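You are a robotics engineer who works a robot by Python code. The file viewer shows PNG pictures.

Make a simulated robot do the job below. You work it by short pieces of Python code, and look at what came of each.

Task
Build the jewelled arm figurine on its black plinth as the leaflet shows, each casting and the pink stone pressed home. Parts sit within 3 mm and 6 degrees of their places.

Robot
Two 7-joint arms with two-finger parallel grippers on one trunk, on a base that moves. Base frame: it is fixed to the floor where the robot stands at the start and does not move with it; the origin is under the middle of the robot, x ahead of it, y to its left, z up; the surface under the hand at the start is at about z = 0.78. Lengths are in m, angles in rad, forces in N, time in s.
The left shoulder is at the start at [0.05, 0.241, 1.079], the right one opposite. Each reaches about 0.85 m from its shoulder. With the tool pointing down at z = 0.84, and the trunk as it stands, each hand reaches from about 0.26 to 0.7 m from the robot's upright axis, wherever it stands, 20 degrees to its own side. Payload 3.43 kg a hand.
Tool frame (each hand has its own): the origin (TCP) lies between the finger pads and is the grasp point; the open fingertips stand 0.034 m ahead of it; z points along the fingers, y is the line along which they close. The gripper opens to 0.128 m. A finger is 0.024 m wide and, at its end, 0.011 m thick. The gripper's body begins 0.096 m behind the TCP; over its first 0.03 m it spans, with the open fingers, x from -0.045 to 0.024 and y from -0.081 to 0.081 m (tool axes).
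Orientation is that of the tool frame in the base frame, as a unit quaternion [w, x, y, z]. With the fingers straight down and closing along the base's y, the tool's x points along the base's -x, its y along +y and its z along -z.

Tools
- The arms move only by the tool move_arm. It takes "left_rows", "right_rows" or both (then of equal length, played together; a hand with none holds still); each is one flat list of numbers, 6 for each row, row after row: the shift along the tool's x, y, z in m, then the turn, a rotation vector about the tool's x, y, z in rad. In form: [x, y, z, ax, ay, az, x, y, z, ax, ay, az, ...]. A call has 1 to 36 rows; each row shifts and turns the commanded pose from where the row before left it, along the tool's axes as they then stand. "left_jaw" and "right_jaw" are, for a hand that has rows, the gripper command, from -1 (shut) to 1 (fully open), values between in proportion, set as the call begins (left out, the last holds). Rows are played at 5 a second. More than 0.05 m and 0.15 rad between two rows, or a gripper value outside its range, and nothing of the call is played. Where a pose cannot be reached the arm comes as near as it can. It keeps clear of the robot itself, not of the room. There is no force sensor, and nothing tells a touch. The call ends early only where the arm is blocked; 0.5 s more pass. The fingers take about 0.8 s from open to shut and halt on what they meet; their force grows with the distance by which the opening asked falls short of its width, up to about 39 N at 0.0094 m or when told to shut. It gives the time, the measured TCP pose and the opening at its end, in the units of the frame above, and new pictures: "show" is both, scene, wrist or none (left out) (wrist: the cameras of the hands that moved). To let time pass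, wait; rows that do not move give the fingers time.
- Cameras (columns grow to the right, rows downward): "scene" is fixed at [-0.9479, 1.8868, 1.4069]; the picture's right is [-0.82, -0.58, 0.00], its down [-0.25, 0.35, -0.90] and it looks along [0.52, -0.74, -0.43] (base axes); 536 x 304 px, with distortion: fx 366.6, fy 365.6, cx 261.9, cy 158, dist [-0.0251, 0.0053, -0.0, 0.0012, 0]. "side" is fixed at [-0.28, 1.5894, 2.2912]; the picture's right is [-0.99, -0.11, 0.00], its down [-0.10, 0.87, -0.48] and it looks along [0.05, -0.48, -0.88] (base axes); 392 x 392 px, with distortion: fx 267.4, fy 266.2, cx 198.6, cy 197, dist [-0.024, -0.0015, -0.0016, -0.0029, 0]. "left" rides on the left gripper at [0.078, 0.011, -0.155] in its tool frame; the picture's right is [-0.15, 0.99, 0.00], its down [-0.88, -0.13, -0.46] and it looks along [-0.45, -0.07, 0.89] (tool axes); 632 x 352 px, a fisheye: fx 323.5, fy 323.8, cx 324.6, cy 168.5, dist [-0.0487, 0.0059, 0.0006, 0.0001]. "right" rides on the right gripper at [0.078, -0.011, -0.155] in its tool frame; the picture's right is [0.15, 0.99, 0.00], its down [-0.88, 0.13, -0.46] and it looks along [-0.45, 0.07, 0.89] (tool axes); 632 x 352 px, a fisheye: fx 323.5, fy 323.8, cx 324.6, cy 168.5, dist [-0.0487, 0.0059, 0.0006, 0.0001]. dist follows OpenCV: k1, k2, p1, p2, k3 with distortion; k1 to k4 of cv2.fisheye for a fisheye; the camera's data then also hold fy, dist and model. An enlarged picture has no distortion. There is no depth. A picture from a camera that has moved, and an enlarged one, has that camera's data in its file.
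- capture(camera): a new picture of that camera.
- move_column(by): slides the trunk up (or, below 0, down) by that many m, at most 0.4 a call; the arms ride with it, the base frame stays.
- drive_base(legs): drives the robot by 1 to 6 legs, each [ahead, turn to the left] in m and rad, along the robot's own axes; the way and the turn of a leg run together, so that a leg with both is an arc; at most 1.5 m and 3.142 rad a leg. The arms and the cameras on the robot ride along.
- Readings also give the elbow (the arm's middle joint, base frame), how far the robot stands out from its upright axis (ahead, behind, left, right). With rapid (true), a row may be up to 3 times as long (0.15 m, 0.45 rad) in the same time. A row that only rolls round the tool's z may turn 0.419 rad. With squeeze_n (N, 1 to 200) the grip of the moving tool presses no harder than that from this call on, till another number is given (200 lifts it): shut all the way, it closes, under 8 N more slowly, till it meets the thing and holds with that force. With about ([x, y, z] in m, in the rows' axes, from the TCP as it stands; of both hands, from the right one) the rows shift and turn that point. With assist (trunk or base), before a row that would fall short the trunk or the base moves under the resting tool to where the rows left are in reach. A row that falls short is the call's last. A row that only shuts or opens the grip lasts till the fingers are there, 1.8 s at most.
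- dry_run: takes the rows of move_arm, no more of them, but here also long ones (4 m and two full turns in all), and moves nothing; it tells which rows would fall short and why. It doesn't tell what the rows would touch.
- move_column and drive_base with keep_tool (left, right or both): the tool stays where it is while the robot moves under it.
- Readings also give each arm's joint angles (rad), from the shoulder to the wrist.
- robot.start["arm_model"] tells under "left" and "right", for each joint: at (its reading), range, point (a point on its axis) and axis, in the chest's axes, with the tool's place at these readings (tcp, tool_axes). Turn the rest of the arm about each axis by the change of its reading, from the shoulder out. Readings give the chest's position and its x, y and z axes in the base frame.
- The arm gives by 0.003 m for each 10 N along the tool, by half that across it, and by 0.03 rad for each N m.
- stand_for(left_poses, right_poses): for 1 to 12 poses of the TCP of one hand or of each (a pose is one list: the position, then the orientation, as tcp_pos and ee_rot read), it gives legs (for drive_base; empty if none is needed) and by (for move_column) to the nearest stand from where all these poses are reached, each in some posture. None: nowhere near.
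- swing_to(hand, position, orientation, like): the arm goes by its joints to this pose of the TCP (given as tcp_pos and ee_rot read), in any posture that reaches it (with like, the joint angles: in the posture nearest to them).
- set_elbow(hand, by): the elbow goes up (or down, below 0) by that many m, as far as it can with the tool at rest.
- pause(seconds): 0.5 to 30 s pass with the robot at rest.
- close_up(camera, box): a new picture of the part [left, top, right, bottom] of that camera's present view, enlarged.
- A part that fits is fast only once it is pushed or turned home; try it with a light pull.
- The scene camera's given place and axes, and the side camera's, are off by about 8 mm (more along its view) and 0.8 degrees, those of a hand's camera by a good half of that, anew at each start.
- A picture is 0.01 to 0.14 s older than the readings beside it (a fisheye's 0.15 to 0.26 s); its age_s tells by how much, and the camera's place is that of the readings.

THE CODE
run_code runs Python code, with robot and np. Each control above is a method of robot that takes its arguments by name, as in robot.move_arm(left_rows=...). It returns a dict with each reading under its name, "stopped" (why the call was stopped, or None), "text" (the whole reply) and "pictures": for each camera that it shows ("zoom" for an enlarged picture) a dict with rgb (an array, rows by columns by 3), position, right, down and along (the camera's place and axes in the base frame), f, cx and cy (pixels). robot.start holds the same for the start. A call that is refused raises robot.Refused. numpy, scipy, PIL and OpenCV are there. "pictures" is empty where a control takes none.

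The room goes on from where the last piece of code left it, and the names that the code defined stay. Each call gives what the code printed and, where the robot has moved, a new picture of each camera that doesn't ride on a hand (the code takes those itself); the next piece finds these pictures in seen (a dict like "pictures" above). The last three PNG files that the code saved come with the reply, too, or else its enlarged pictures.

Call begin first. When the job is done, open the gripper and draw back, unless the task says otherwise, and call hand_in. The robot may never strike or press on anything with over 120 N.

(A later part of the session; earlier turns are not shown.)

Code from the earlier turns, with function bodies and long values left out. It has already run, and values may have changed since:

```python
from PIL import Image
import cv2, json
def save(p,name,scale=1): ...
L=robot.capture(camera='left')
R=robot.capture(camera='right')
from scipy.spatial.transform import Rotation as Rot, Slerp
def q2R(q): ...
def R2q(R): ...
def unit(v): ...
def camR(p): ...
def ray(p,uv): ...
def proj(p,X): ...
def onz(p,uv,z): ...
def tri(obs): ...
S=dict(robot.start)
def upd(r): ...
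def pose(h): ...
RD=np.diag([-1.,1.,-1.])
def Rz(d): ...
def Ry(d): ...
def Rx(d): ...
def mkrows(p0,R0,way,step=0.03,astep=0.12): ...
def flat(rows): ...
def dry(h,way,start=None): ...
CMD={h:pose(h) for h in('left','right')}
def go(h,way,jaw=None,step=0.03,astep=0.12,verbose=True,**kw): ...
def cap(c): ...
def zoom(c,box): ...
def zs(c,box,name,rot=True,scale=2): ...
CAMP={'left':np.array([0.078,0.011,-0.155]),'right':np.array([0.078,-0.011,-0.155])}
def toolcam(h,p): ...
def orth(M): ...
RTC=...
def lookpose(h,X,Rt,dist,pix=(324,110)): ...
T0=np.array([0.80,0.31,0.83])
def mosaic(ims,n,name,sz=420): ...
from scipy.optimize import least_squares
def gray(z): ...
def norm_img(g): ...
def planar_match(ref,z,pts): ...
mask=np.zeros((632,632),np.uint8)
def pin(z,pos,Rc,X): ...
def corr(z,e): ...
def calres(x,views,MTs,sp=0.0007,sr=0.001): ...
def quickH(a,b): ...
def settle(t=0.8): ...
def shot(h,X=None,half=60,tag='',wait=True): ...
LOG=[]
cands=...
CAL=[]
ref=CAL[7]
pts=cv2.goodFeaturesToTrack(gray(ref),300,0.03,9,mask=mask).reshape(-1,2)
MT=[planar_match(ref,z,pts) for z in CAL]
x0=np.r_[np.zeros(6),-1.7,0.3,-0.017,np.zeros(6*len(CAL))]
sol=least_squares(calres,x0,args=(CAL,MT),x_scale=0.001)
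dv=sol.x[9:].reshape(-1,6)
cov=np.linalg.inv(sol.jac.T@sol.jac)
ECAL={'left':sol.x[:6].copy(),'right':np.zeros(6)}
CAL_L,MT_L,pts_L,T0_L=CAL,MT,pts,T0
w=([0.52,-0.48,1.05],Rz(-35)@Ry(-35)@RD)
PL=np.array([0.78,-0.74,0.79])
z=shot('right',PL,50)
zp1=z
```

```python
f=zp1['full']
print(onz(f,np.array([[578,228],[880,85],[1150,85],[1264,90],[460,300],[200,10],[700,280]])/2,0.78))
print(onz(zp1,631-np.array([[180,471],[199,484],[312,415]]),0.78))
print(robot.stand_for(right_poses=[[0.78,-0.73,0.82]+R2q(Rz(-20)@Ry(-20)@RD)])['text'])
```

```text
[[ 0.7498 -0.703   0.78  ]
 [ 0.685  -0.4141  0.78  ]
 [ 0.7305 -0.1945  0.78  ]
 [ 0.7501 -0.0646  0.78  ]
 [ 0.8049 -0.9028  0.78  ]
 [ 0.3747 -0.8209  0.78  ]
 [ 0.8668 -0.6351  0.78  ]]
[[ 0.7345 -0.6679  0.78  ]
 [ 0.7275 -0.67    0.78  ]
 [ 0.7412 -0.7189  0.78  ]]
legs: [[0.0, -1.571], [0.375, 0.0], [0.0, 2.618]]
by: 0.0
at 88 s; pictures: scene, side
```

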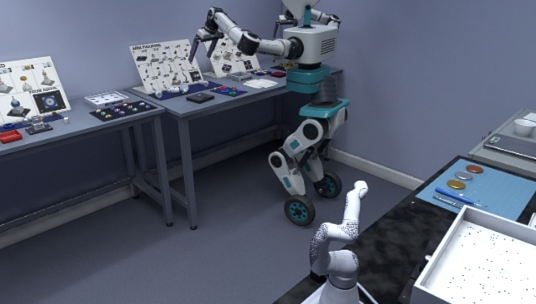

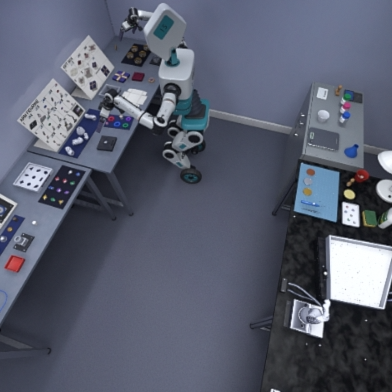

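```python
T0=np.array([0.76,-0.25,0.87])
cands=[(-10,-45,0,0.40),(-10,-25,0,0.37),(-10,-62,0,0.40),(-35,-45,0,0.38),(20,-45,0,0.38),(-10,-45,-45,0.38),(-10,-45,-90,0.38),(-10,-55,-170,0.38),(-10,-72,-170,0.45),(15,-55,-120,0.40),(-10,-45,-50,0.46),(-10,-45,45,0.38),(-10,-45,90,0.38),(15,-55,60,0.40),(-10,-45,0,0.46)]
CAL=[]
for yaw,pit,roll,dist in cands:
    w=lookpose('right',T0,Rz(yaw)@Ry(pit)@RD@Rz(roll),dist)
    t=dry('right',[w])
    if 'every row' not in t: print('skip',yaw,pit,roll,t[:100]); continue
    go('right',w,verbose=False); 
    z=shot('right',T0,100); CAL.append(z)
    Rt=camR(z)@RTC['right'].T; pt=z['position']-Rt@CAMP['right']
    print(yaw,pit,roll,w[0],'cam-derived err',(pt-w[0])*1000,np.degrees(Rot.from_matrix(Rt@w[1].T).as_rotvec()),'read err',(pose('right')[0]-w[0])*1000)
mosaic([z['rgb'] for z in CAL],5,'a.png',250)
z=zoom('scene',[235,20,375,235]); save(z,'b.png',2)
```

```text
-10 -45 0 [ 0.5751 -0.222   1.0054] cam-derived err [-1.657   3.3933 -1.0669] [-0.0679  0.1873  0.1176] read err [-2.2775  1.7981 -2.0043]
-10 -25 0 [ 0.6516 -0.2343  1.0388] cam-derived err [-1.9055  0.3059 -2.0259] [ 0.3299  0.191  -0.3402] read err [-2.0083  1.1094 -2.0853]
-10 -62 0 [ 0.5441 -0.2165  0.9448] cam-derived err [-1.119   0.2052 -0.7959] [-0.0137  0.2259 -0.0482] read err [-1.2363  0.6423 -1.3214]
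-35 -45 0 [ 0.6191 -0.1559  0.9959] cam-derived err [-0.7905  1.6039 -0.3038] [-0.0874  0.1114  0.2252] read err [-0.789   1.5209  0.3883]
20 -45 0 [ 0.6021 -0.3115  0.9959] cam-derived err [-0.7015 -2.1483 -1.5299] [ 0.1583  0.3623 -0.1716] read err [-0.6117 -0.434  -1.2117]
-10 -45 -45 [ 0.5971 -0.246   1.0042] cam-derived err [-1.3412  0.5505  0.0012] [-0.0468  0.3434 -0.3615] read err [-0.9689 -0.1567 -0.7579]
skip -10 -45 -90 right hand would fall short: row 3 (row 3: joint 3, 7 at its end (1 is at the shoulder); short by 0.
skip -10 -55 -170 right hand would fall short: row 3, 4, 5, 6, 7, 8 (row 3: joint 3, 7 at its end (1 is at the shoulde
skip -10 -72 -170 right hand would fall short: row 5, 6, 7, 8 (row 5: joint 3, 7 at its end (1 is at the shoulder); sh
skip 15 -55 -120 right hand would fall short: row 3, 4, 5, 6 (row 3: joint 3, 7 at its end (1 is at the shoulder); sh
-10 -45 -50 [ 0.533  -0.2562  1.0511] cam-derived err [0.9113 1.0236 0.0952] [0.238  0.2792 0.0998] read err [-0.7099 -1.2218  0.1514]
-10 -45 45 [ 0.6009 -0.2026  1.0004] cam-derived err [-2.4419 -0.5183 -1.2206] [0.2172 0.2164 0.07  ] read err [-0.8176  0.6739 -1.0997]
-10 -45 90 [ 0.6173 -0.1936  1.015 ] cam-derived err [-1.9335 -1.3499 -1.7181] [ 0.0179  0.2655 -0.1168] read err [-1.1142 -0.2767 -1.093 ]
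15 -55 60 [ 0.5598 -0.2733  0.9826] cam-derived err [-0.1109 -0.7889 -1.6839] [ 0.2006 -0.0478 -0.2062] read err [-0.7667  0.4049 -0.9979]
-10 -45 0 [ 0.5227 -0.2151  1.0339] cam-derived err [-1.8487 -1.0975 -1.2309] [-0.2196  0.3047 -0.3291] read err [-1.8146 -0.2687 -0.582 ]
at 117 s; pictures: scene, side, a.png, b.png
```

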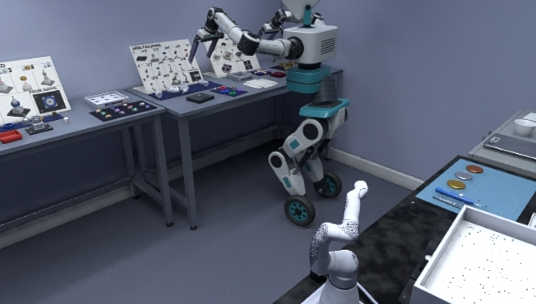

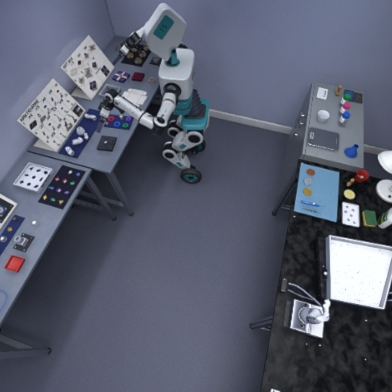

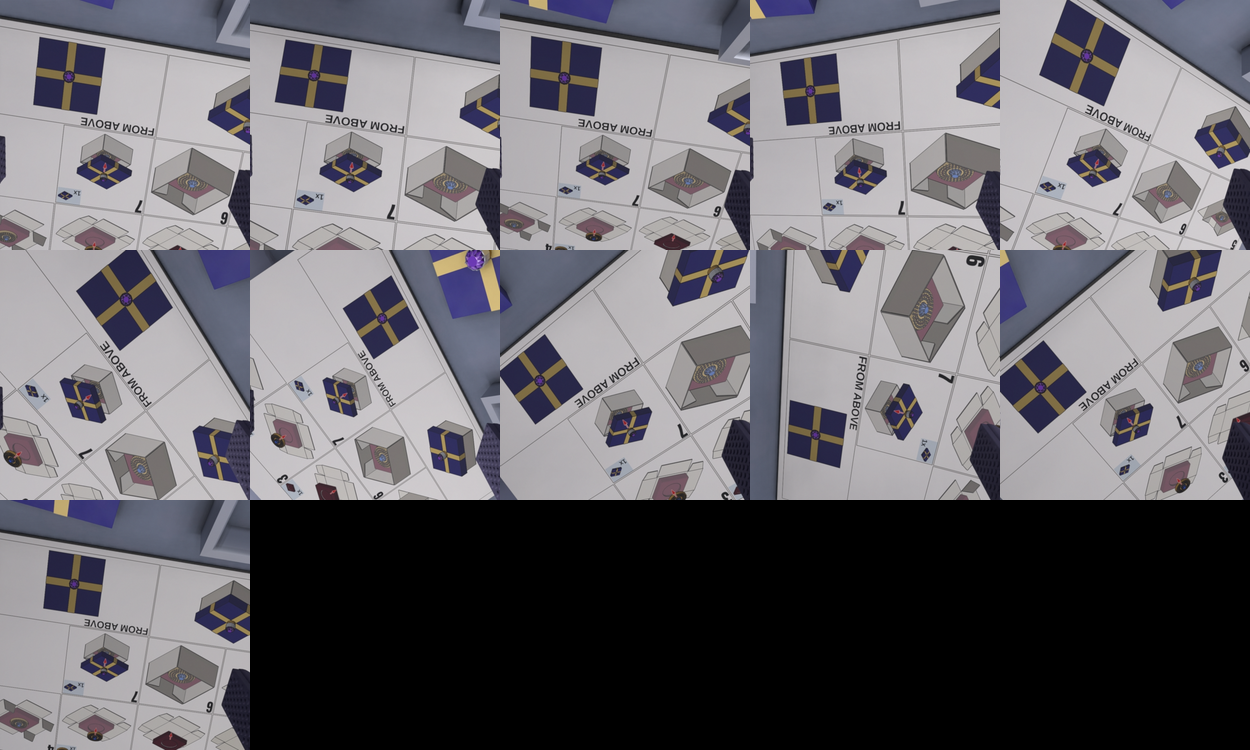

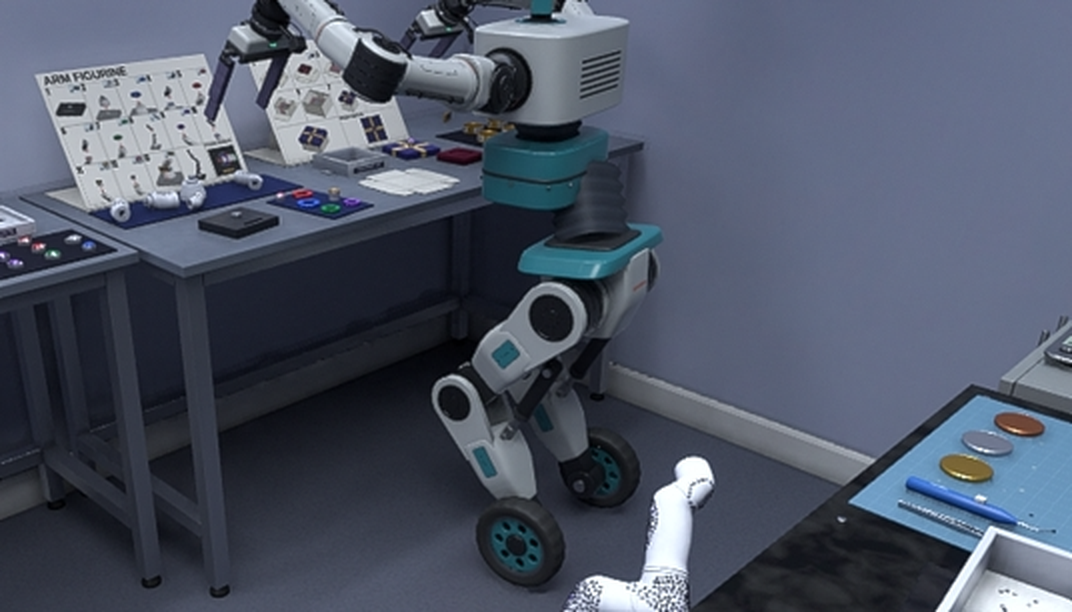

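```python
ref=CAL[7]
mask=np.zeros((632,632),np.uint8); cv2.fillPoly(mask,[np.array([[10,240],[300,15],[620,15],[620,380],[520,480],[520,620],[10,620]])],255)
pts=cv2.goodFeaturesToTrack(gray(ref),300,0.03,9,mask=mask).reshape(-1,2)
MT=[planar_match(ref,z,pts) for z in CAL]
print([len(m[0]) for m in MT])
x0=np.r_[np.zeros(6),-1.7,0.3,0,np.zeros(6*len(CAL))]
sol=least_squares(calres,x0,args=(CAL,MT),x_scale=0.001)
print(sol.x[:3]*1000,np.degrees(sol.x[3:6]),sol.x[6:9],np.sqrt(np.mean(sol.fun**2))*0.3)
dv=sol.x[9:].reshape(-1,6); print(np.c_[dv[:,:3]*1000,np.degrees(dv[:,3:])].std(0))
cov=np.linalg.inv(sol.jac.T@sol.jac); print(np.sqrt(np.diag(cov))[:9]*1000)
ECAL['right']=sol.x[:6].copy(); CAL_R,MT_R,pts_R,T0_R=CAL,MT,pts,T0
for h in('left','right'):
    A=[(l[3][1].T@(l[1]-l[3][0])) for l in LOG if l[0]==h]; print(h,np.mean(A,0),np.std(A,0),len(A))
    B=orth(np.mean([l[3][1].T@l[2] for l in LOG if l[0]==h],0)); print(B,np.degrees(Rot.from_matrix(B@RTC[h].T).as_rotvec()))
    RTC[h]=B
def jaw(h,v,n=6,**kw):
    return upd(robot.move_arm(**{h+'_rows':[0.0]*6*n,h+'_jaw':float(v)},**kw))
def w2j(w): return float(np.clip(w/0.128*2-1,-1,1))
FT={}
for h in('left','right'):
    FT[h,'open']=zoom(h,[195,10,455,270]); FT[h,'open']['w']=S[h+'_width']
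    jaw(h,w2j(0.03)); settle(); FT[h,'30']=zoom(h,[265,80,385,200]); FT[h,'30']['w']=S[h+'_width']; print(S[h+'_width'])
    jaw(h,1)
mosaic([FT[k]['rgb'] for k in FT],2,'a.png',632)
```

```text
[166, 153, 169, 156, 172, 177, 176, 177, 161, 177, 175]
[ 5.3927 -2.4684 11.2687] [ 0.3636 -0.1608 -0.0286] [-1.7027  0.3199  0.003 ] 0.05038839223264572
[0.6813 0.5388 0.3542 0.0464 0.0259 0.0443]
[0.4104 0.7414 2.8214 0.5408 0.8702 1.3899 2.2534 1.4395 0.9244]
left [ 0.0771  0.0114 -0.1553] [0.001  0.0006 0.0008] 14
[[-0.1465 -0.8804 -0.4511]
 [ 0.9892 -0.1308 -0.066 ]
 [-0.0009 -0.4559  0.89  ]] [ 0.0479  0.0202 -0.0106]
right [ 0.0773 -0.0117 -0.1549] [0.0008 0.0011 0.0007] 12
[[ 0.1469 -0.8805 -0.4508]
 [ 0.9892  0.1307  0.0671]
 [-0.0002 -0.4557  0.8901]] [-0.1096  0.0397 -0.0112]
0.0298
0.0298
at 127 s; pictures: scene, side, a.png
```

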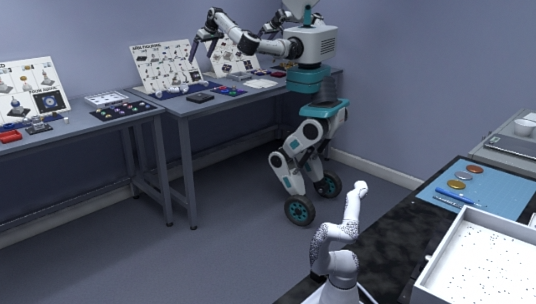

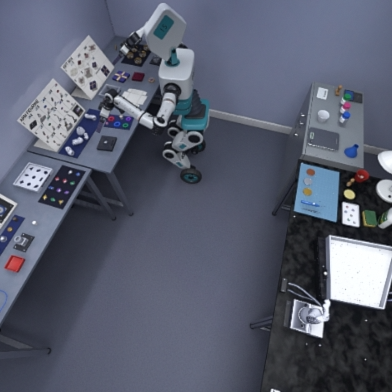

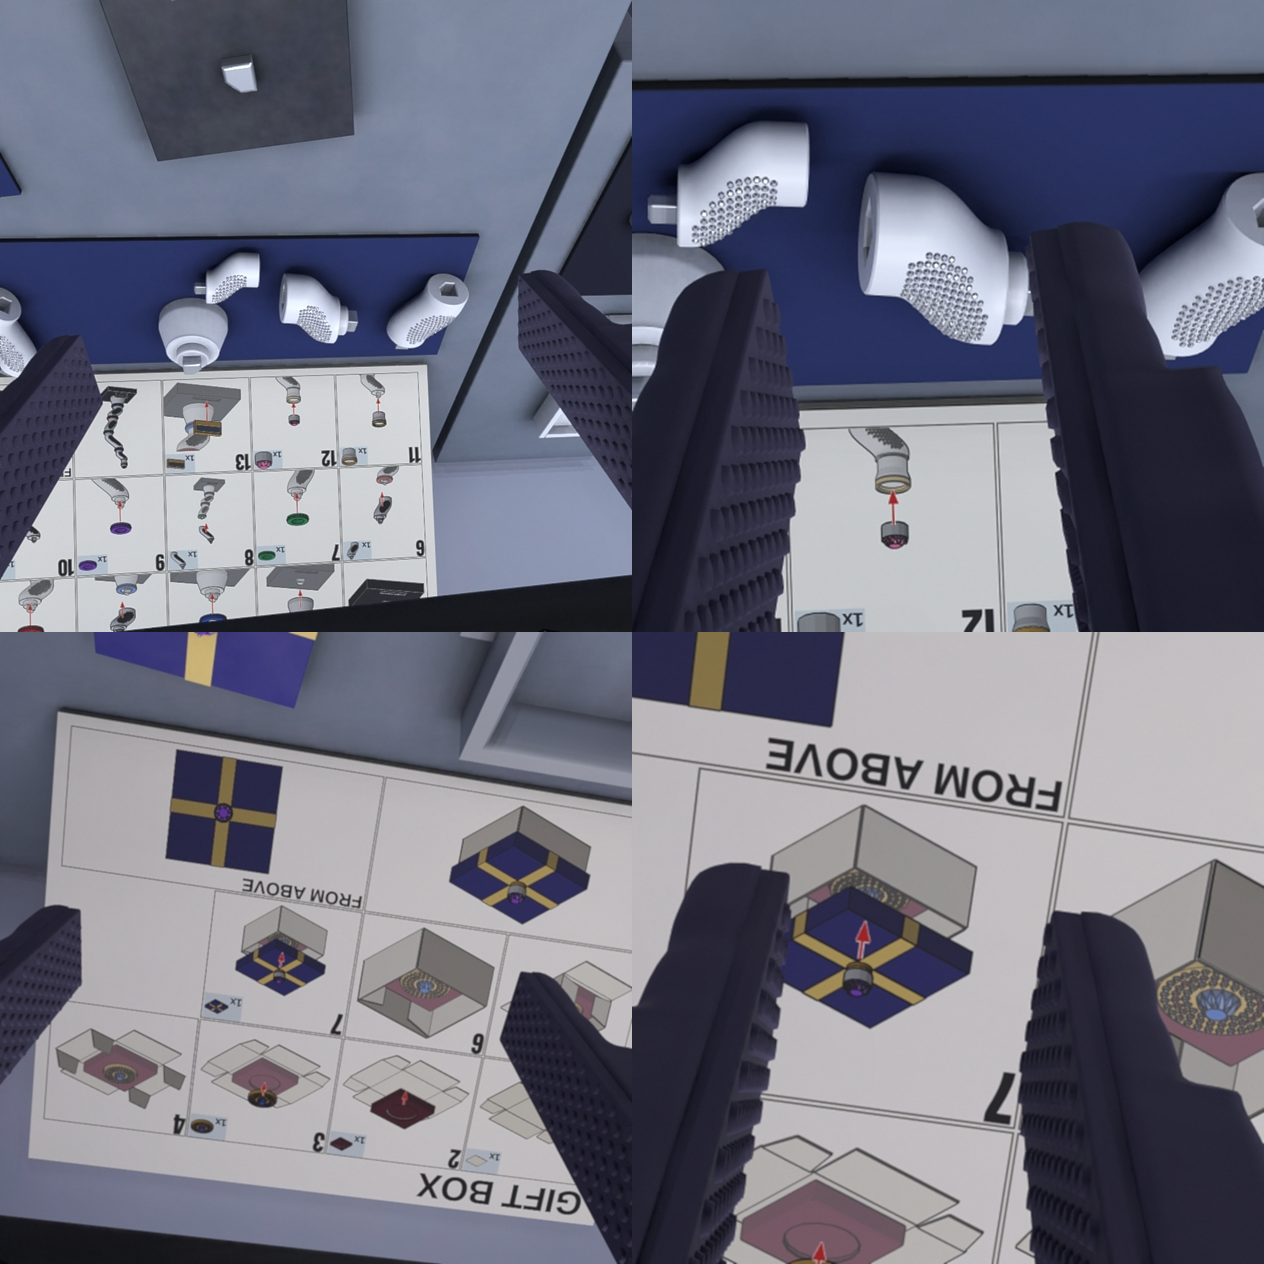

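```python
RTC['left']=orth(np.array([[-0.1467,-0.8804,-0.4510],[0.9892,-0.1306,-0.0667],[0,-0.4559,0.8900]]))
RTC['right']=orth(np.array([[0.1467,-0.8804,-0.4510],[0.9892,0.1306,0.0667],[0,-0.4559,0.8900]]))
CAMP={'left':np.array([0.0775,0.0114,-0.155]),'right':np.array([0.0775,-0.0114,-0.155])}
def crop(z,c,half=30,sc=10):
    x0,y0=int(round(c[0]))-half,int(round(c[1]))-half
    a=np.array(Image.fromarray(z['rgb']).crop((x0,y0,x0+2*half,y0+2*half)).resize((2*half*sc,2*half*sc),Image.BICUBIC))
    return a
FC={('left','open'):[(79,336),(523,271)],('left','30'):[(136,269),(398,232)],('right','open'):[(80,277),(520,340)],('right','30'):[(156,242),(422,279)]}
ims=[]
for k,v in FC.items():
    for c in v:
        a=crop(FT[k],c,15,10); a=(255*(a/255.)**0.6).astype(np.uint8)
        cv2.drawMarker(a,(155,155),(255,255,0),cv2.MARKER_CROSS,10,1); ims.append(a)
mosaic(ims,4,'a.png',300)
for h in('left','right'):
    Rc=RTC[h]@Rot.from_rotvec(ECAL[h][3:]).as_matrix()
    def res(x):
        r=[]
        for k in('open','30'):
            z=FT[h,k]; w=0.128 if k=='open' else 0.030
            X=np.array([[0.012,-w/2-x[3],0.034],[0.012,w/2+x[3],0.034]])
            r+=list((pin(z,CAMP[h]+RTC[h]@x[:3],Rc,X)-np.array(FC[h,k])).ravel())
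        return r
    s=least_squares(res,np.zeros(4),x_scale=0.001); print(h,s.x*1000,np.array(s.fun),ECAL[h][:3]*1000)
```

```text
left [ 2.1363 -2.8243  9.1292  0.3596] [-1.2418 -1.1139 -0.6515  2.5583  0.3264 -0.7313  0.4347  0.1129] [ 2.079  -2.5527  5.7471]
right [ 5.086  -1.2419  5.6773  0.8652] [ 0.1056  0.3645  0.258  -0.618  -0.0393 -0.1866 -0.1069  0.2833] [ 5.3927 -2.4684 11.2687]
at 127 s; pictures: a.png
```

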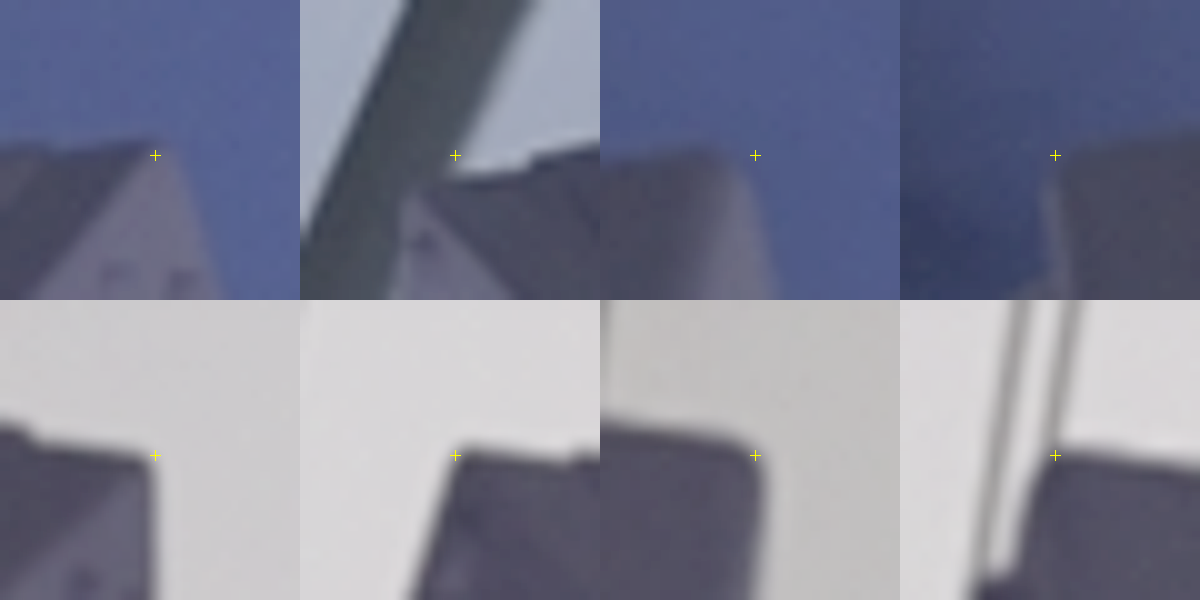

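```python
FC={('left','open'):[(80.0,334.5),(518.3,274.0)],('left','30'):[(134.0,268.3),(397.0,232.0)],('right','open'):[(79.8,277.0),(520.2,339.0)],('right','30'):[(157.0,241.3),(421.0,278.3)]}
FFIT={}
for h in('left','right'):
    Rc=RTC[h]@Rot.from_rotvec(ECAL[h][3:]).as_matrix()
    def res(x):
        r=[]
        for k in('open','30'):
            z=FT[h,k]; w=0.1279 if k=='open' else 0.030
            X=np.array([[0.012,-w/2-x[3],0.034],[0.012,w/2+x[3],0.034]])
            r+=list((pin(z,CAMP[h]+RTC[h]@x[:3],Rc,X)-np.array(FC[h,k])).ravel())
        return r
    s=least_squares(res,np.zeros(4),x_scale=0.001); print(h,s.x*1000,np.array(s.fun),ECAL[h][:3]*1000); FFIT[h]=s.x
for h,(C,M,P,T) in {'left':(CAL_L,MT_L,pts_L,T0_L),'right':(CAL_R,MT_R,pts_R,T0_R)}.items():
    pts,T0=P,T
    x0=np.r_[ECAL[h],-1.7,0.32,0,np.zeros(6*len(C))]
    sol=least_squares(lambda x:np.r_[calres(x,C,M),(x[2]-FFIT[h][2])/0.0006],x0,x_scale=0.001)
    print(h,sol.x[:3]*1000,np.degrees(sol.x[3:6]),sol.x[6:9]); ECAL[h]=sol.x[:6].copy()
```

```text
left [ 2.4317 -2.3637  5.5459  0.7046] [ 0.012  -0.0406  0.0155 -0.0058 -0.0069  0.0002 -0.0043  0.0182] [ 2.079  -2.5527  5.7471]
right [ 5.0727 -1.2581  6.4798  0.6827] [ 0.1704  0.0262  0.1765  0.0928 -0.0553 -0.124  -0.0852  0.0774] [ 5.3927 -2.4684 11.2687]
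left [ 2.0803 -2.5133  5.5589] [-0.3235  0.502  -0.1019] [-1.7037  0.3201 -0.0211]
right [ 5.4988 -1.5065  6.6869] [ 0.3625 -0.1611 -0.0277] [-1.7028  0.3199  0.0035]
at 127 s; pictures: none, as the robot has not moved
```

```python
def cal(z,h=None,fuse=True):
    h=h or z['h']; q=dict(z); q['h']=h
    Rn=camR(z); Rt=Rn@RTC[h].T; pt=z['position']-Rt@CAMP[h]
    if fuse: pt=0.55*pt+0.45*pose(h)[0]
    q['Rt'],q['pt']=Rt,pt
    Rc=Rn@Rot.from_rotvec(ECAL[h][3:]).as_matrix()
    q['position']=pt+Rt@CAMP[h]+Rn@ECAL[h][:3]
    q['right'],q['down'],q['along']=Rc[:,0],Rc[:,1],Rc[:,2]
    return q
def shot(h,X=None,half=60,wait=True):
    if wait: settle()
    p=cal(cap(h),h)
    if X is None: return p
    u=proj(p,X)[0]; u=np.clip(u,[half,half],[632-half,352-half])
    z=cal(zoom(h,[u[0]-half,u[1]-half,u[0]+half,u[1]+half]),h); z['full']=p
    return z
UV=Rz(-10.7)
def room(X): return np.asarray(X)@UV
pl=cal(L['pictures']['left'],'left',False); pr=cal(R['pictures']['right'],'right',False)
print('feet',room(onz(pl,np.array([[735,140],[155,163],[1163,260]])/2,0.0)))
print('edge',room(onz(pl,np.array([[300,243],[600,247],[835,257]])/2,0.78)))
print('edge',room(onz(pr,np.array([[200,40],[600,133],[1185,390]])/2,0.78)))
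print('knees',onz(pl,np.array([[225,120],[365,70]])/2,0.37), 'teal',onz(pl,np.array([[130,75],[172,20],[60,108]])/2,0.85))
AM=robot.start['arm_model']
def fk(h,q,chest=None):
    m=AM[h]; Rr=np.eye(3); t=np.zeros(3); P=[];A=[]
    for i in range(7):
        a=unit(m['axis'][i]); p=np.array(m['point'][i]); P.append(Rr@p+t); A.append(Rr@a)
        Ri=Rot.from_rotvec(a*(q[i]-m['at'][i])).as_matrix()
        t=Rr@(p-Ri@p)+t; Rr=Rr@Ri
    p=Rr@np.array(m['tcp'])+t; Rt=Rr@orth(np.array(m['tool_axes']).T)
    P=np.array(P);A=np.array(A)
    if chest is not None:
        c,Rc=chest; return Rc@p+c,Rc@Rt,P@Rc.T+c,A@Rc.T
    return p,Rt,P,A
def chest(): return np.array(S['chest position']),orth(np.array(S['chest axes']).T)
for h in('left','right'):
    p,Rt,P,A=fk(h,S[h+'_joint angles'],chest()); print(p,S[h+'_tcp_pos'],P[3],S[h+'_elbow'],np.degrees(Rot.from_matrix(Rt@pose(h)[1].T).as_rotvec()))
def ik(h,p,Rt,ch,q0=None,tries=8,margin=0.08,seed=0):
    rng=np.random.default_rng(seed); lim=np.array(AM[h]['range']); lo,hi=lim[:,0]+margin,lim[:,1]-margin; out=[]
    for k in range(tries):
        q=np.clip(np.array(q0),lo,hi) if (k==0 and q0 is not None) else rng.uniform(lo,hi)*0.7+0.3*(lo+hi)/2
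        for it in range(60):
            pp,RR,P,A=fk(h,q,ch); e=np.r_[p-pp,0.25*Rot.from_matrix(Rt@RR.T).as_rotvec()]
            J=np.r_[np.cross(A,pp-P).T,0.25*A.T]
            Ji=J.T@np.linalg.inv(J@J.T+1e-4*np.eye(6))
            s=(q-(lo+hi)/2)/((hi-lo)/2)
            dq=Ji@e+((np.eye(7)-Ji@J)@(-0.3*s**3) if it<45 else 0)
            q=np.clip(q+dq*min(1,0.5/np.abs(dq).max()),lo,hi)
        if np.linalg.norm(e)<1e-3: out.append((round(float(np.min(np.minimum(q-lim[:,0],lim[:,1]-q))),2),q,P[3]))
    out.sort(key=lambda a:-a[0]); return out
def chest_at(u,v,hd,z=1.08): return UV@np.array([u,v,z]),UV@Rz(hd)
for hd in (0,25,45):
  for pit in (30,45):
    o=ik('right',np.array([0.738,-0.694,0.83]),Rz(15)@Ry(-pit)@RD,chest_at(0.0,-0.2,hd,1.03),S['right_joint angles'],4); print(hd,pit,o[:1])
```

```text
feet [[ 0.3372  0.6877  0.    ]
 [ 0.3445 -0.6905  0.    ]
 [ 0.4779  1.9329  0.    ]]
edge [[0.2909 0.2203 0.78  ]
 [0.2923 0.4746 0.78  ]
 [0.2905 0.6566 0.78  ]]
edge [[ 0.2936 -0.2874  0.78  ]
 [ 0.2924  0.0535  0.78  ]
 [ 0.2946  0.7158  0.78  ]]
knees [[ 0.1922 -0.1937  0.37  ]
 [ 0.1921  0.0757  0.37  ]] teal [[ 0.1391  0.0812  0.85  ]
 [ 0.1155  0.1383  0.85  ]
 [ 0.1292 -0.0244  0.85  ]]
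[0.4489 0.4525 1.0506] [0.4494, 0.4531, 1.05] [0.0649 0.5445 1.1461] [0.0673, 0.5458, 1.1436] [ 0.047  -0.1229  0.1794]
[ 0.5204 -0.2162  1.0333] [0.5209, -0.2155, 1.0333] [ 0.2533 -0.4637  1.1533] [0.2521, -0.4648, 1.1531] [ 0.0764 -0.0749  0.0877]
0 30 []
0 45 []
25 30 []
25 45 [(0.49, array([ 1.397 ,  1.0656, -1.3191,  0.5291, -1.2038,  0.9076,  2.4054]), array([ 0.2958, -0.6307,  1.0061]))]
45 30 [(0.46, array([ 1.3816,  1.0095,  1.276 ,  0.4914, -0.649 , -1.4573, -1.1202]), array([ 0.4153, -0.5098,  1.0076]))]
45 45 [(0.71, array([-0.1314,  1.8604, -0.8299,  0.8414,  0.1814,  0.6884,  1.9021]), array([ 0.329 , -0.6034,  1.102 ]))]
at 127 s; pictures: none, as the robot has not moved
```

```python
def basepose():
    c,Rc=chest(); return room(c)[:2], np.degrees(np.arctan2(Rc[1,0],Rc[0,0]))+10.7
def resync():
    settle(0.6)
    for h in('left','right'):
        p=cal(cap(h),h); CMD[h]=(p['pt'],p['Rt'])
def drive(legs,**kw):
    r=upd(robot.drive_base(legs=[[float(a),float(np.radians(b))] for a,b in legs],**kw))
    resync(); print('stopped:',r['stopped'],'base',basepose(),S['stands out']); return r
go('left',([0.36,0.33,1.05],Ry(-15)@RD)); go('right',([0.40,-0.22,1.06],Ry(-20)@RD))
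print(basepose())
r=drive([[0,79.3],[-0.27,0]])
```

```text
left at [0.3584 0.3329 1.0482] err mm [-1.6  2.9 -1.8] rot err deg [ 0.3559 -0.1741 -0.0688] w 0.1276
right at [ 0.3976 -0.2211  1.0599] err mm [-2.4 -1.1 -0.1] rot err deg [ 0.0199 -0.0359 -0.1128] w 0.1278
(array([ 0.0003, -0.0011]), np.float64(10.699999713521104))
stopped: None base (array([-0.005 , -0.2681]), np.float64(88.8001284974893)) [0.421, 0.28, 0.59, 0.547]
at 136 s; pictures: scene, side
```

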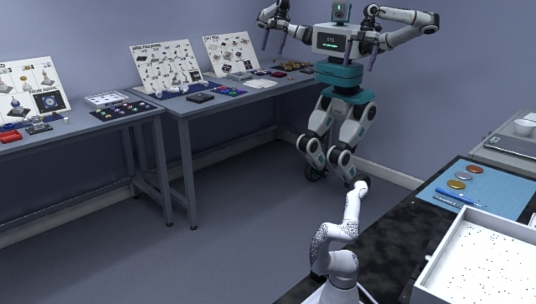

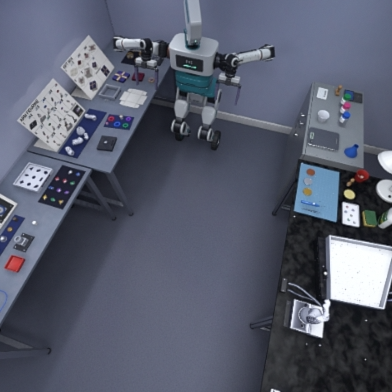

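```python
def local(X): c,Rc=chest(); return (np.array(X)-c)@Rc
print(local(S['right_elbow']),S['right_joint angles'])
r=upd(robot.set_elbow(hand='right',by=-0.15)); print(r['stopped'],local(S['right_elbow']),S['right_joint angles'],S['stands out'])
```

```text
[ 0.2206 -0.4826  0.0886] [2.037, 0.958, -1.358, 2.107, -1.347, 1.799, -1.958]
None [ 0.2567 -0.4699  0.0449] [1.731, 0.881, -0.993, 2.107, -1.445, 2.002, -1.922] [0.421, 0.28, 0.59, 0.539]
at 138 s; pictures: scene, side
```

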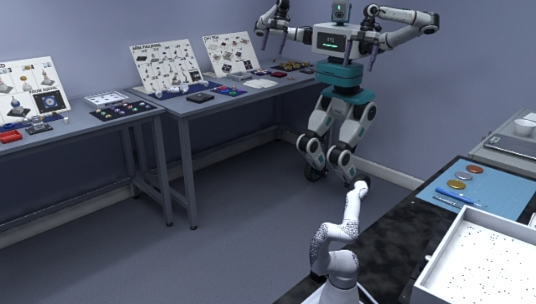

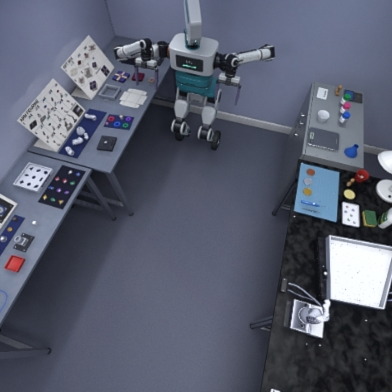

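```python
r=drive([[0,-54],[0.05,0]])
print(room(S['right_elbow']))
PL=np.array([0.738,-0.694,0.795])
w=lookpose('right',PL,Rz(-16)@Ry(-40)@RD,0.33); print(w[0],dry('right',[w]))
print(dry('right',[w,(PL+[-0.02,0.006,0.025],Rz(15)@Ry(-40)@RD)]))
```

```text
stopped: None base (array([ 0.0357, -0.2409]), np.float64(33.93470224258627)) [0.42, 0.28, 0.59, 0.539]
[ 0.5095 -0.4889  1.1237]
[ 0.6256 -0.6638  0.9075] every row is in reach
right hand would fall short: row 7 (row 7: joint 7 at its end (1 is at the shoulder); short by 0.036 m and 0.157 rad; another posture of the arm reaches the last pose; with assist the robot looks for a place from which the rows are in reach)
at 142 s; pictures: scene, side
```

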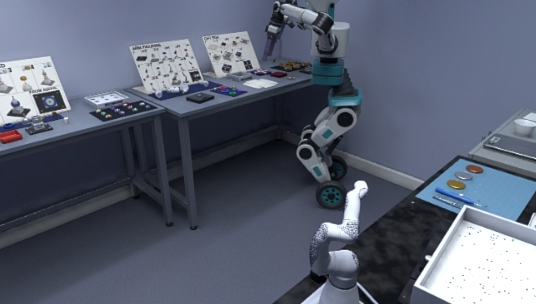

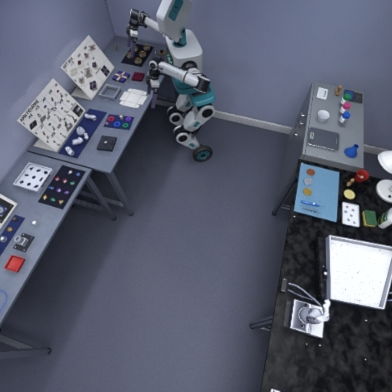

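```python
def track(h,way,q0=None,ch=None,start=None):
    ch=ch or chest(); q=np.array(q0 if q0 is not None else S[h+'_joint angles']); p,Rc=start or CMD[h]; out=[]
    for w_ in way:
        o=ik(h,w_[0],w_[1],ch,q,1,0.02)
        if not o: out.append(None); continue
        q=o[0][1]; out.append(o[0])
    return out
for pit in(25,35,45):
    G=(PL+[-0.012,-0.003,0.022],Rz(15)@Ry(-pit)@RD@Rz(180))
    w1=(np.array([0.60,-0.55,1.03]),Rz(15)@Ry(-30)@RD@Rz(90)); w2=(np.array([0.66,-0.68,0.95]),Rz(15)@Ry(-pit)@RD@Rz(179))
    print(pit,dry('right',[w1,w2,G]))
    for o in track('right',[w1,w2,G]): print(o and (o[0],o[1],room(o[2])))
```

```text
25 every row is in reach
(0.44, array([ 1.1249,  1.589 , -0.6177,  1.8011, -1.6289,  1.5714, -1.2258]), array([ 0.3952, -0.6634,  1.0907]))
(0.58, array([ 0.964 ,  1.5548, -0.6649,  1.2873, -1.6055,  1.4227, -0.1549]), array([ 0.4039, -0.6571,  1.0816]))
(0.81, array([ 1.1433,  1.3096, -1.1199,  0.8483, -1.5179,  1.1177, -0.3794]), array([ 0.453 , -0.6061,  1.0461]))
35 every row is in reach
(0.44, array([ 1.1249,  1.589 , -0.6177,  1.8011, -1.6289,  1.5714, -1.2258]), array([ 0.3952, -0.6634,  1.0907]))
(0.7, array([ 0.4938,  1.8615, -0.6054,  1.4393, -1.1978,  0.9114, -0.205 ]), array([ 0.3608, -0.6746,  1.155 ]))
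(1.0, array([ 0.7378,  1.4248, -0.8054,  1.0369, -1.422 ,  0.8818, -0.3703]), array([ 0.4235, -0.6377,  1.044 ]))
45 every row is in reach
(0.44, array([ 1.1249,  1.589 , -0.6177,  1.8011, -1.6289,  1.5714, -1.2258]), array([ 0.3952, -0.6634,  1.0907]))
(0.63, array([ 0.6828,  1.9332, -0.891 ,  1.5573, -1.1033,  0.6347, -0.2736]), array([ 0.3349, -0.6862,  1.1605]))
(1.03, array([ 0.4815,  1.5365, -0.7686,  1.1559, -1.1255,  0.5569, -0.4938]), array([ 0.4045, -0.6562,  1.0635]))
at 142 s; pictures: scene, side
```

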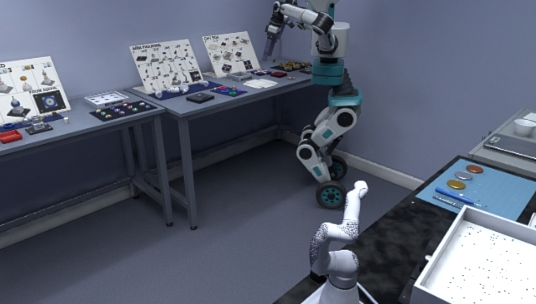

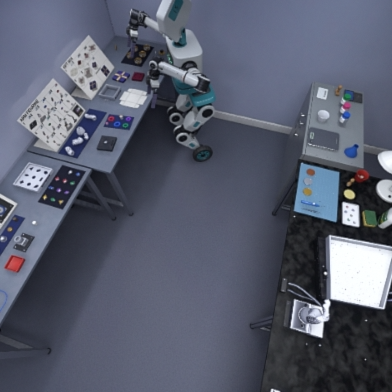

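```python
def RM(u,v,z): return UV@np.array([u,v,z])
w1=(RM(0.70,-0.36,1.04),Rz(15)@Ry(-25)@RD@Rz(40)); w2=(RM(0.76,-0.44,0.98),Rz(15)@Ry(-25)@RD@Rz(179)); w3=(RM(0.80,-0.53,0.90),Rz(15)@Ry(-25)@RD@Rz(179))
print(room(CMD['right'][0]),dry('right',[w1,w2,w3]))
for o in track('right',[w1,w2,w3]): print(o and (o[0],o[1],room(o[2])))
go('right',w1); print(room(S['right_elbow']),S['right_joint angles'])
```

```text
[ 0.4896 -0.2034  1.0583] every row is in reach
(0.3, array([ 1.7723,  1.3303, -1.2382,  1.6878, -1.6701,  1.7047, -1.9741]), array([ 0.4512, -0.6094,  1.1034]))
(0.48, array([ 1.4797,  1.4283, -1.0922,  1.4779, -1.6984,  1.5261,  0.1495]), array([ 0.4333, -0.6308,  1.0821]))
(0.72, array([ 1.1503,  1.4801, -0.9756,  1.2086, -1.6046,  1.2904, -0.168 ]), array([ 0.4209, -0.6426,  1.0706]))
right at [ 0.6223 -0.4824  1.038 ] err mm [ 1.311   1.3072 -2.    ] rot err deg [ 0.4211  0.1586 -0.0984] w 0.1278
[ 0.4498 -0.6107  1.1045] [1.703, 1.335, -1.18, 1.696, -1.679, 1.696, -1.969]
at 144 s; pictures: scene, side
```

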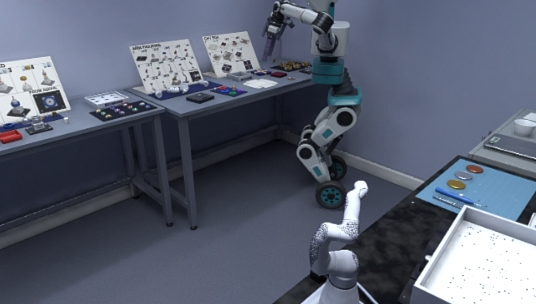

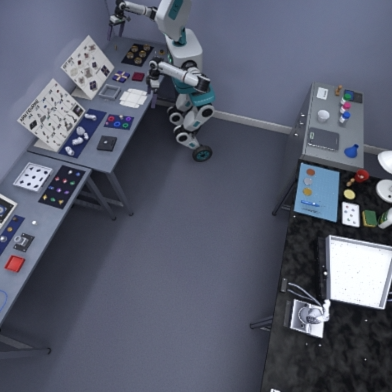

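```python
p=shot('right'); save(p,'a.png',2); pw=p
z=zoom('side',[100,0,200,60]); save(z,'b.png',2)
```

```text
at 145 s; pictures: scene, side, a.png, b.png
```

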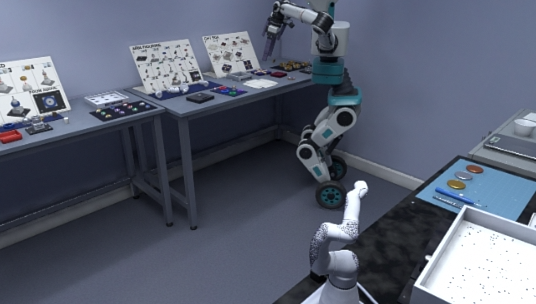

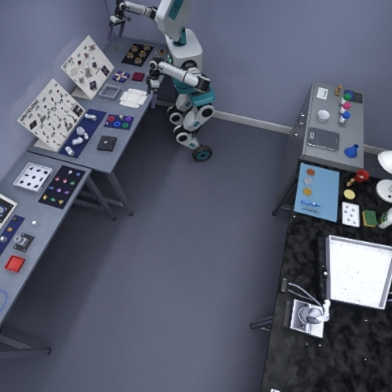

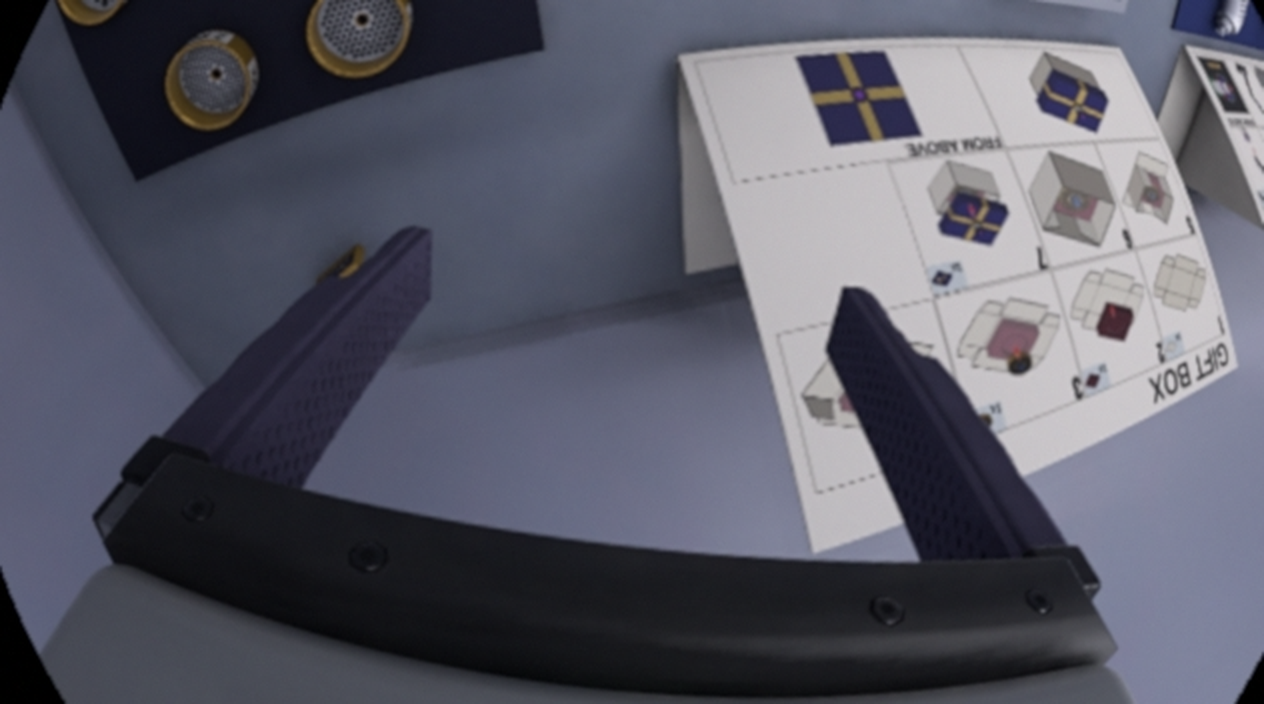

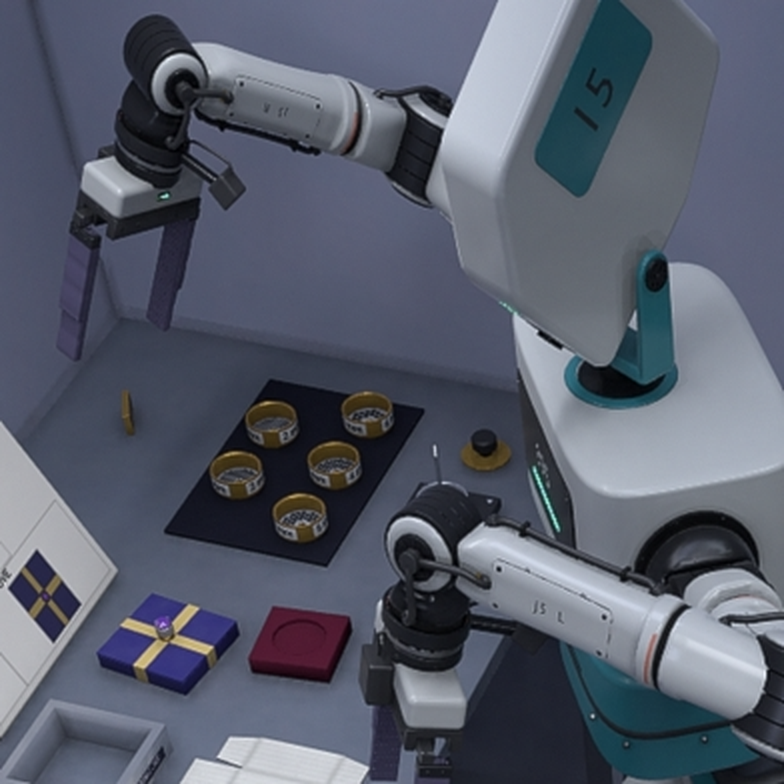

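```python
print(room(onz(pw,np.array([[20,100],[110,255],[200,380],[430,352],[700,285]])/2,0.78)))
go('right',w2); print(room(S['right_elbow']),S['right_joint angles'],S['stands out'])
r=upd(robot.set_elbow(hand='right',by=-0.10)); print(r['stopped'],room(S['right_elbow']),S['right_joint angles'])
z=shot('right',PL,50); zA=z
print(dry('right',[w3]))
save(z,'a.png')
```

```text
[[ 0.6209 -0.7283  0.78  ]
 [ 0.7723 -0.7244  0.78  ]
 [ 0.928  -0.7251  0.78  ]
 [ 0.9607 -0.4993  0.78  ]
 [ 0.9507 -0.267   0.78  ]]
right at [ 0.6644 -0.5709  0.9811] err mm [-0.6924  2.5563  1.1   ] rot err deg [ 0.2189 -0.097  -0.0636] w 0.1278
[ 0.4299 -0.6338  1.0874] [1.492, 1.44, -1.127, 1.494, -1.689, 1.501, 0.162] [0.524, 0.28, 0.592, 0.649]
None [ 0.4638 -0.5635  0.9884] [0.794, 1.045, 0.042, 1.492, -2.192, 1.918, -0.005]
every row is in reach
at 152 s; pictures: scene, side, a.png
```

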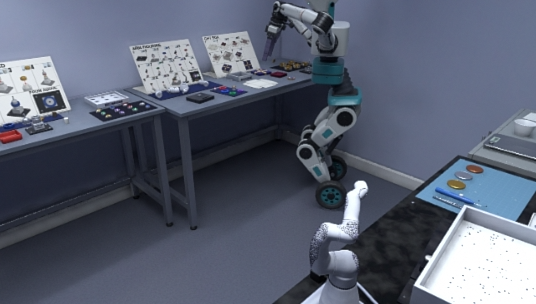

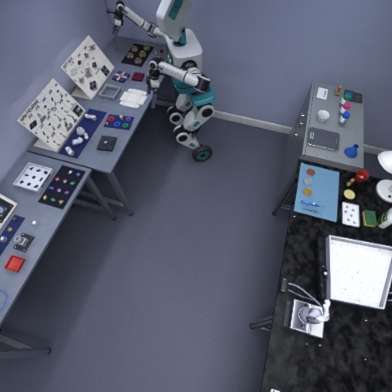

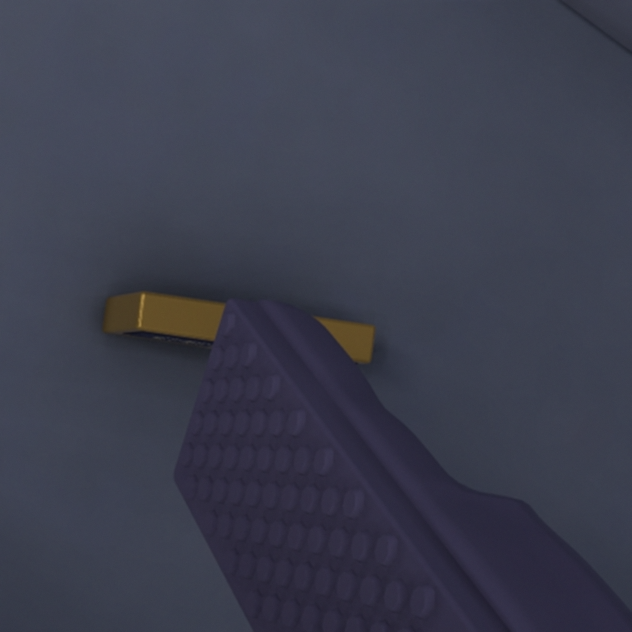

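```python
zp=cal(zp1,'right',False)
A=631-np.array([[189,406],[212,419],[323,352],[301,341]]); B=np.array([[143,292],[140,331],[371,363],[375,325]])
C=[]
for a,b in zip(A,B):
    X,e=tri([(zp,a),(zA,b)]); print(X,e); C.append(X)
C=np.array(C); print(np.linalg.norm(C[1]-C[2]),np.linalg.norm(C[0]-C[1]))
d=(C[1]+C[0]-C[2]-C[3]); print(C.mean(0),np.degrees(np.arctan2(d[1],d[0]))-90)
print(tri([(zp,631-np.array([180,471])),(zA,[108,299])]),tri([(zp,631-np.array([199,484])),(zA,[105,332])]))
```

```text
[ 0.7305 -0.6601  0.8037] [0.23, 0.23]
[ 0.7229 -0.6627  0.8041] [0.22, 0.22]
[ 0.7365 -0.7095  0.8041] [0.31, 0.31]
[ 0.7441 -0.7073  0.8033] [0.36, 0.36]
0.0487666779423696 0.007971290690598619
[ 0.7335 -0.6849  0.8038] 16.122215092132706
(array([ 0.73  , -0.6601,  0.7812]), [0.2, 0.2]) (array([ 0.7233, -0.6623,  0.7812]), [0.33, 0.33])
at 152 s; pictures: none, as the robot has not moved
```

```python
PLt=np.array([0.7335,-0.6849,0.797]); Rg=Rz(16.1)@Ry(-25)@RD@Rz(180)
pg=PLt-Rg[:,2]*0.028
print(dry('right',[(pg-0.05*Rg[:,2]+[0,0,0.02],Rg),(pg,Rg)]))
go('right',(pg-0.05*Rg[:,2]+[0,0,0.02],Rg),jaw=w2j(0.075)); print(room(S['right_elbow']))
z=shot('right',PLt,80)
def draw(z,polys,name=None,col=(255,255,0),sc=1,closed=True,im=None,marks=None):
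    a=z['rgb'].copy() if im is None else im
    if sc!=1 and im is None: a=cv2.resize(a,None,fx=sc,fy=sc,interpolation=cv2.INTER_CUBIC)
    for P in polys:
        u=(proj(z,P)+0.5)*sc-0.5
        cv2.polylines(a,[np.round(u*16).astype(np.int32)],closed,col,1,cv2.LINE_AA,4)
    if marks is not None:
        for u in (proj(z,marks)+0.5)*sc-0.5: cv2.drawMarker(a,tuple(int(round(x)) for x in u),col,cv2.MARKER_CROSS,8,1)
    if name: Image.fromarray(a).save(name)
    return a
draw(z,[C],'a.png');
```

```text
every row is in reach
right at [ 0.7011 -0.6927  0.8893] err mm [-0.7287  1.3415  1.608 ] rot err deg [ 0.0814  0.2804 -0.1705] w 0.0757
[ 0.4428 -0.5988  1.0018]
at 155 s; pictures: scene, side, a.png
```

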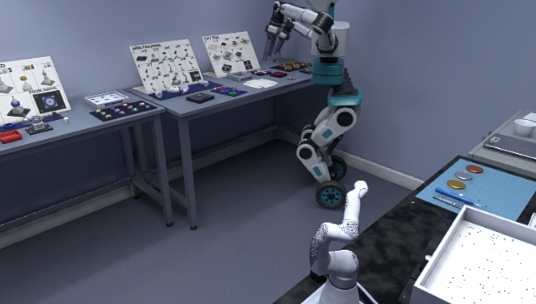

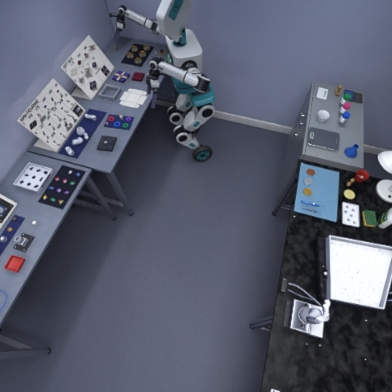

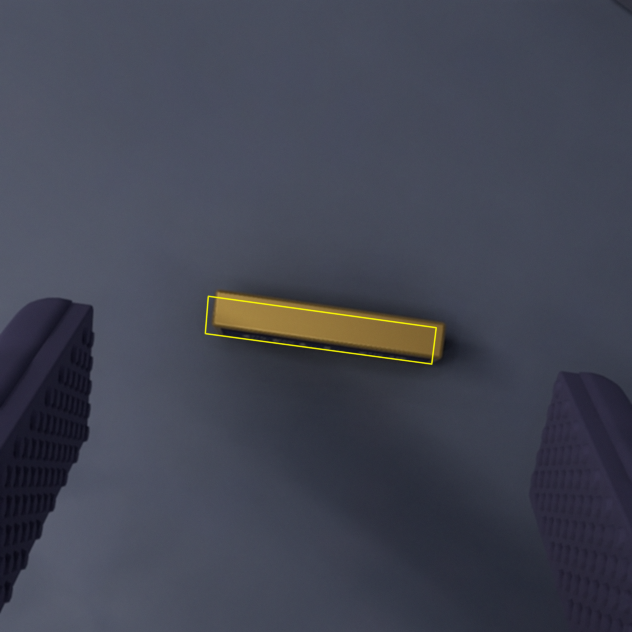

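```python
Cn=onz(z,[[217,292],[214,326],[441,359],[445,323]],0.8038); print(Cn.mean(0))
off=CMD['right'][0]-z['pt']; print(off)
pg=np.r_[Cn.mean(0)[:2],0.797]-Rg[:,2]*0.028+off
go('right',(pg-0.03*Rg[:,2],Rg),step=0.02); go('right',(pg,Rg),step=0.008)
z=shot('right',PLt,80); save(z,'a.png')
r=jaw('right',-1,8,squeeze_n=15); print(S['right_width'],r['stopped'])
z=shot('right',PLt,80); save(z,'b.png')
```

```text
[ 0.7353 -0.6863  0.8038]
[-0.0003 -0.0007 -0.0013]
right at [ 0.7108 -0.6922  0.8481] err mm [-0.5793  1.5899 -0.1236] rot err deg [ 0.0814  0.2804 -0.1705] w 0.0757
right at [ 0.7241 -0.6886  0.8206] err mm [ 0.5394  1.6739 -0.4343] rot err deg [-0.0294  0.2647 -0.195 ] w 0.0757
0.0494 None
at 162 s; pictures: scene, side, a.png, b.png
```

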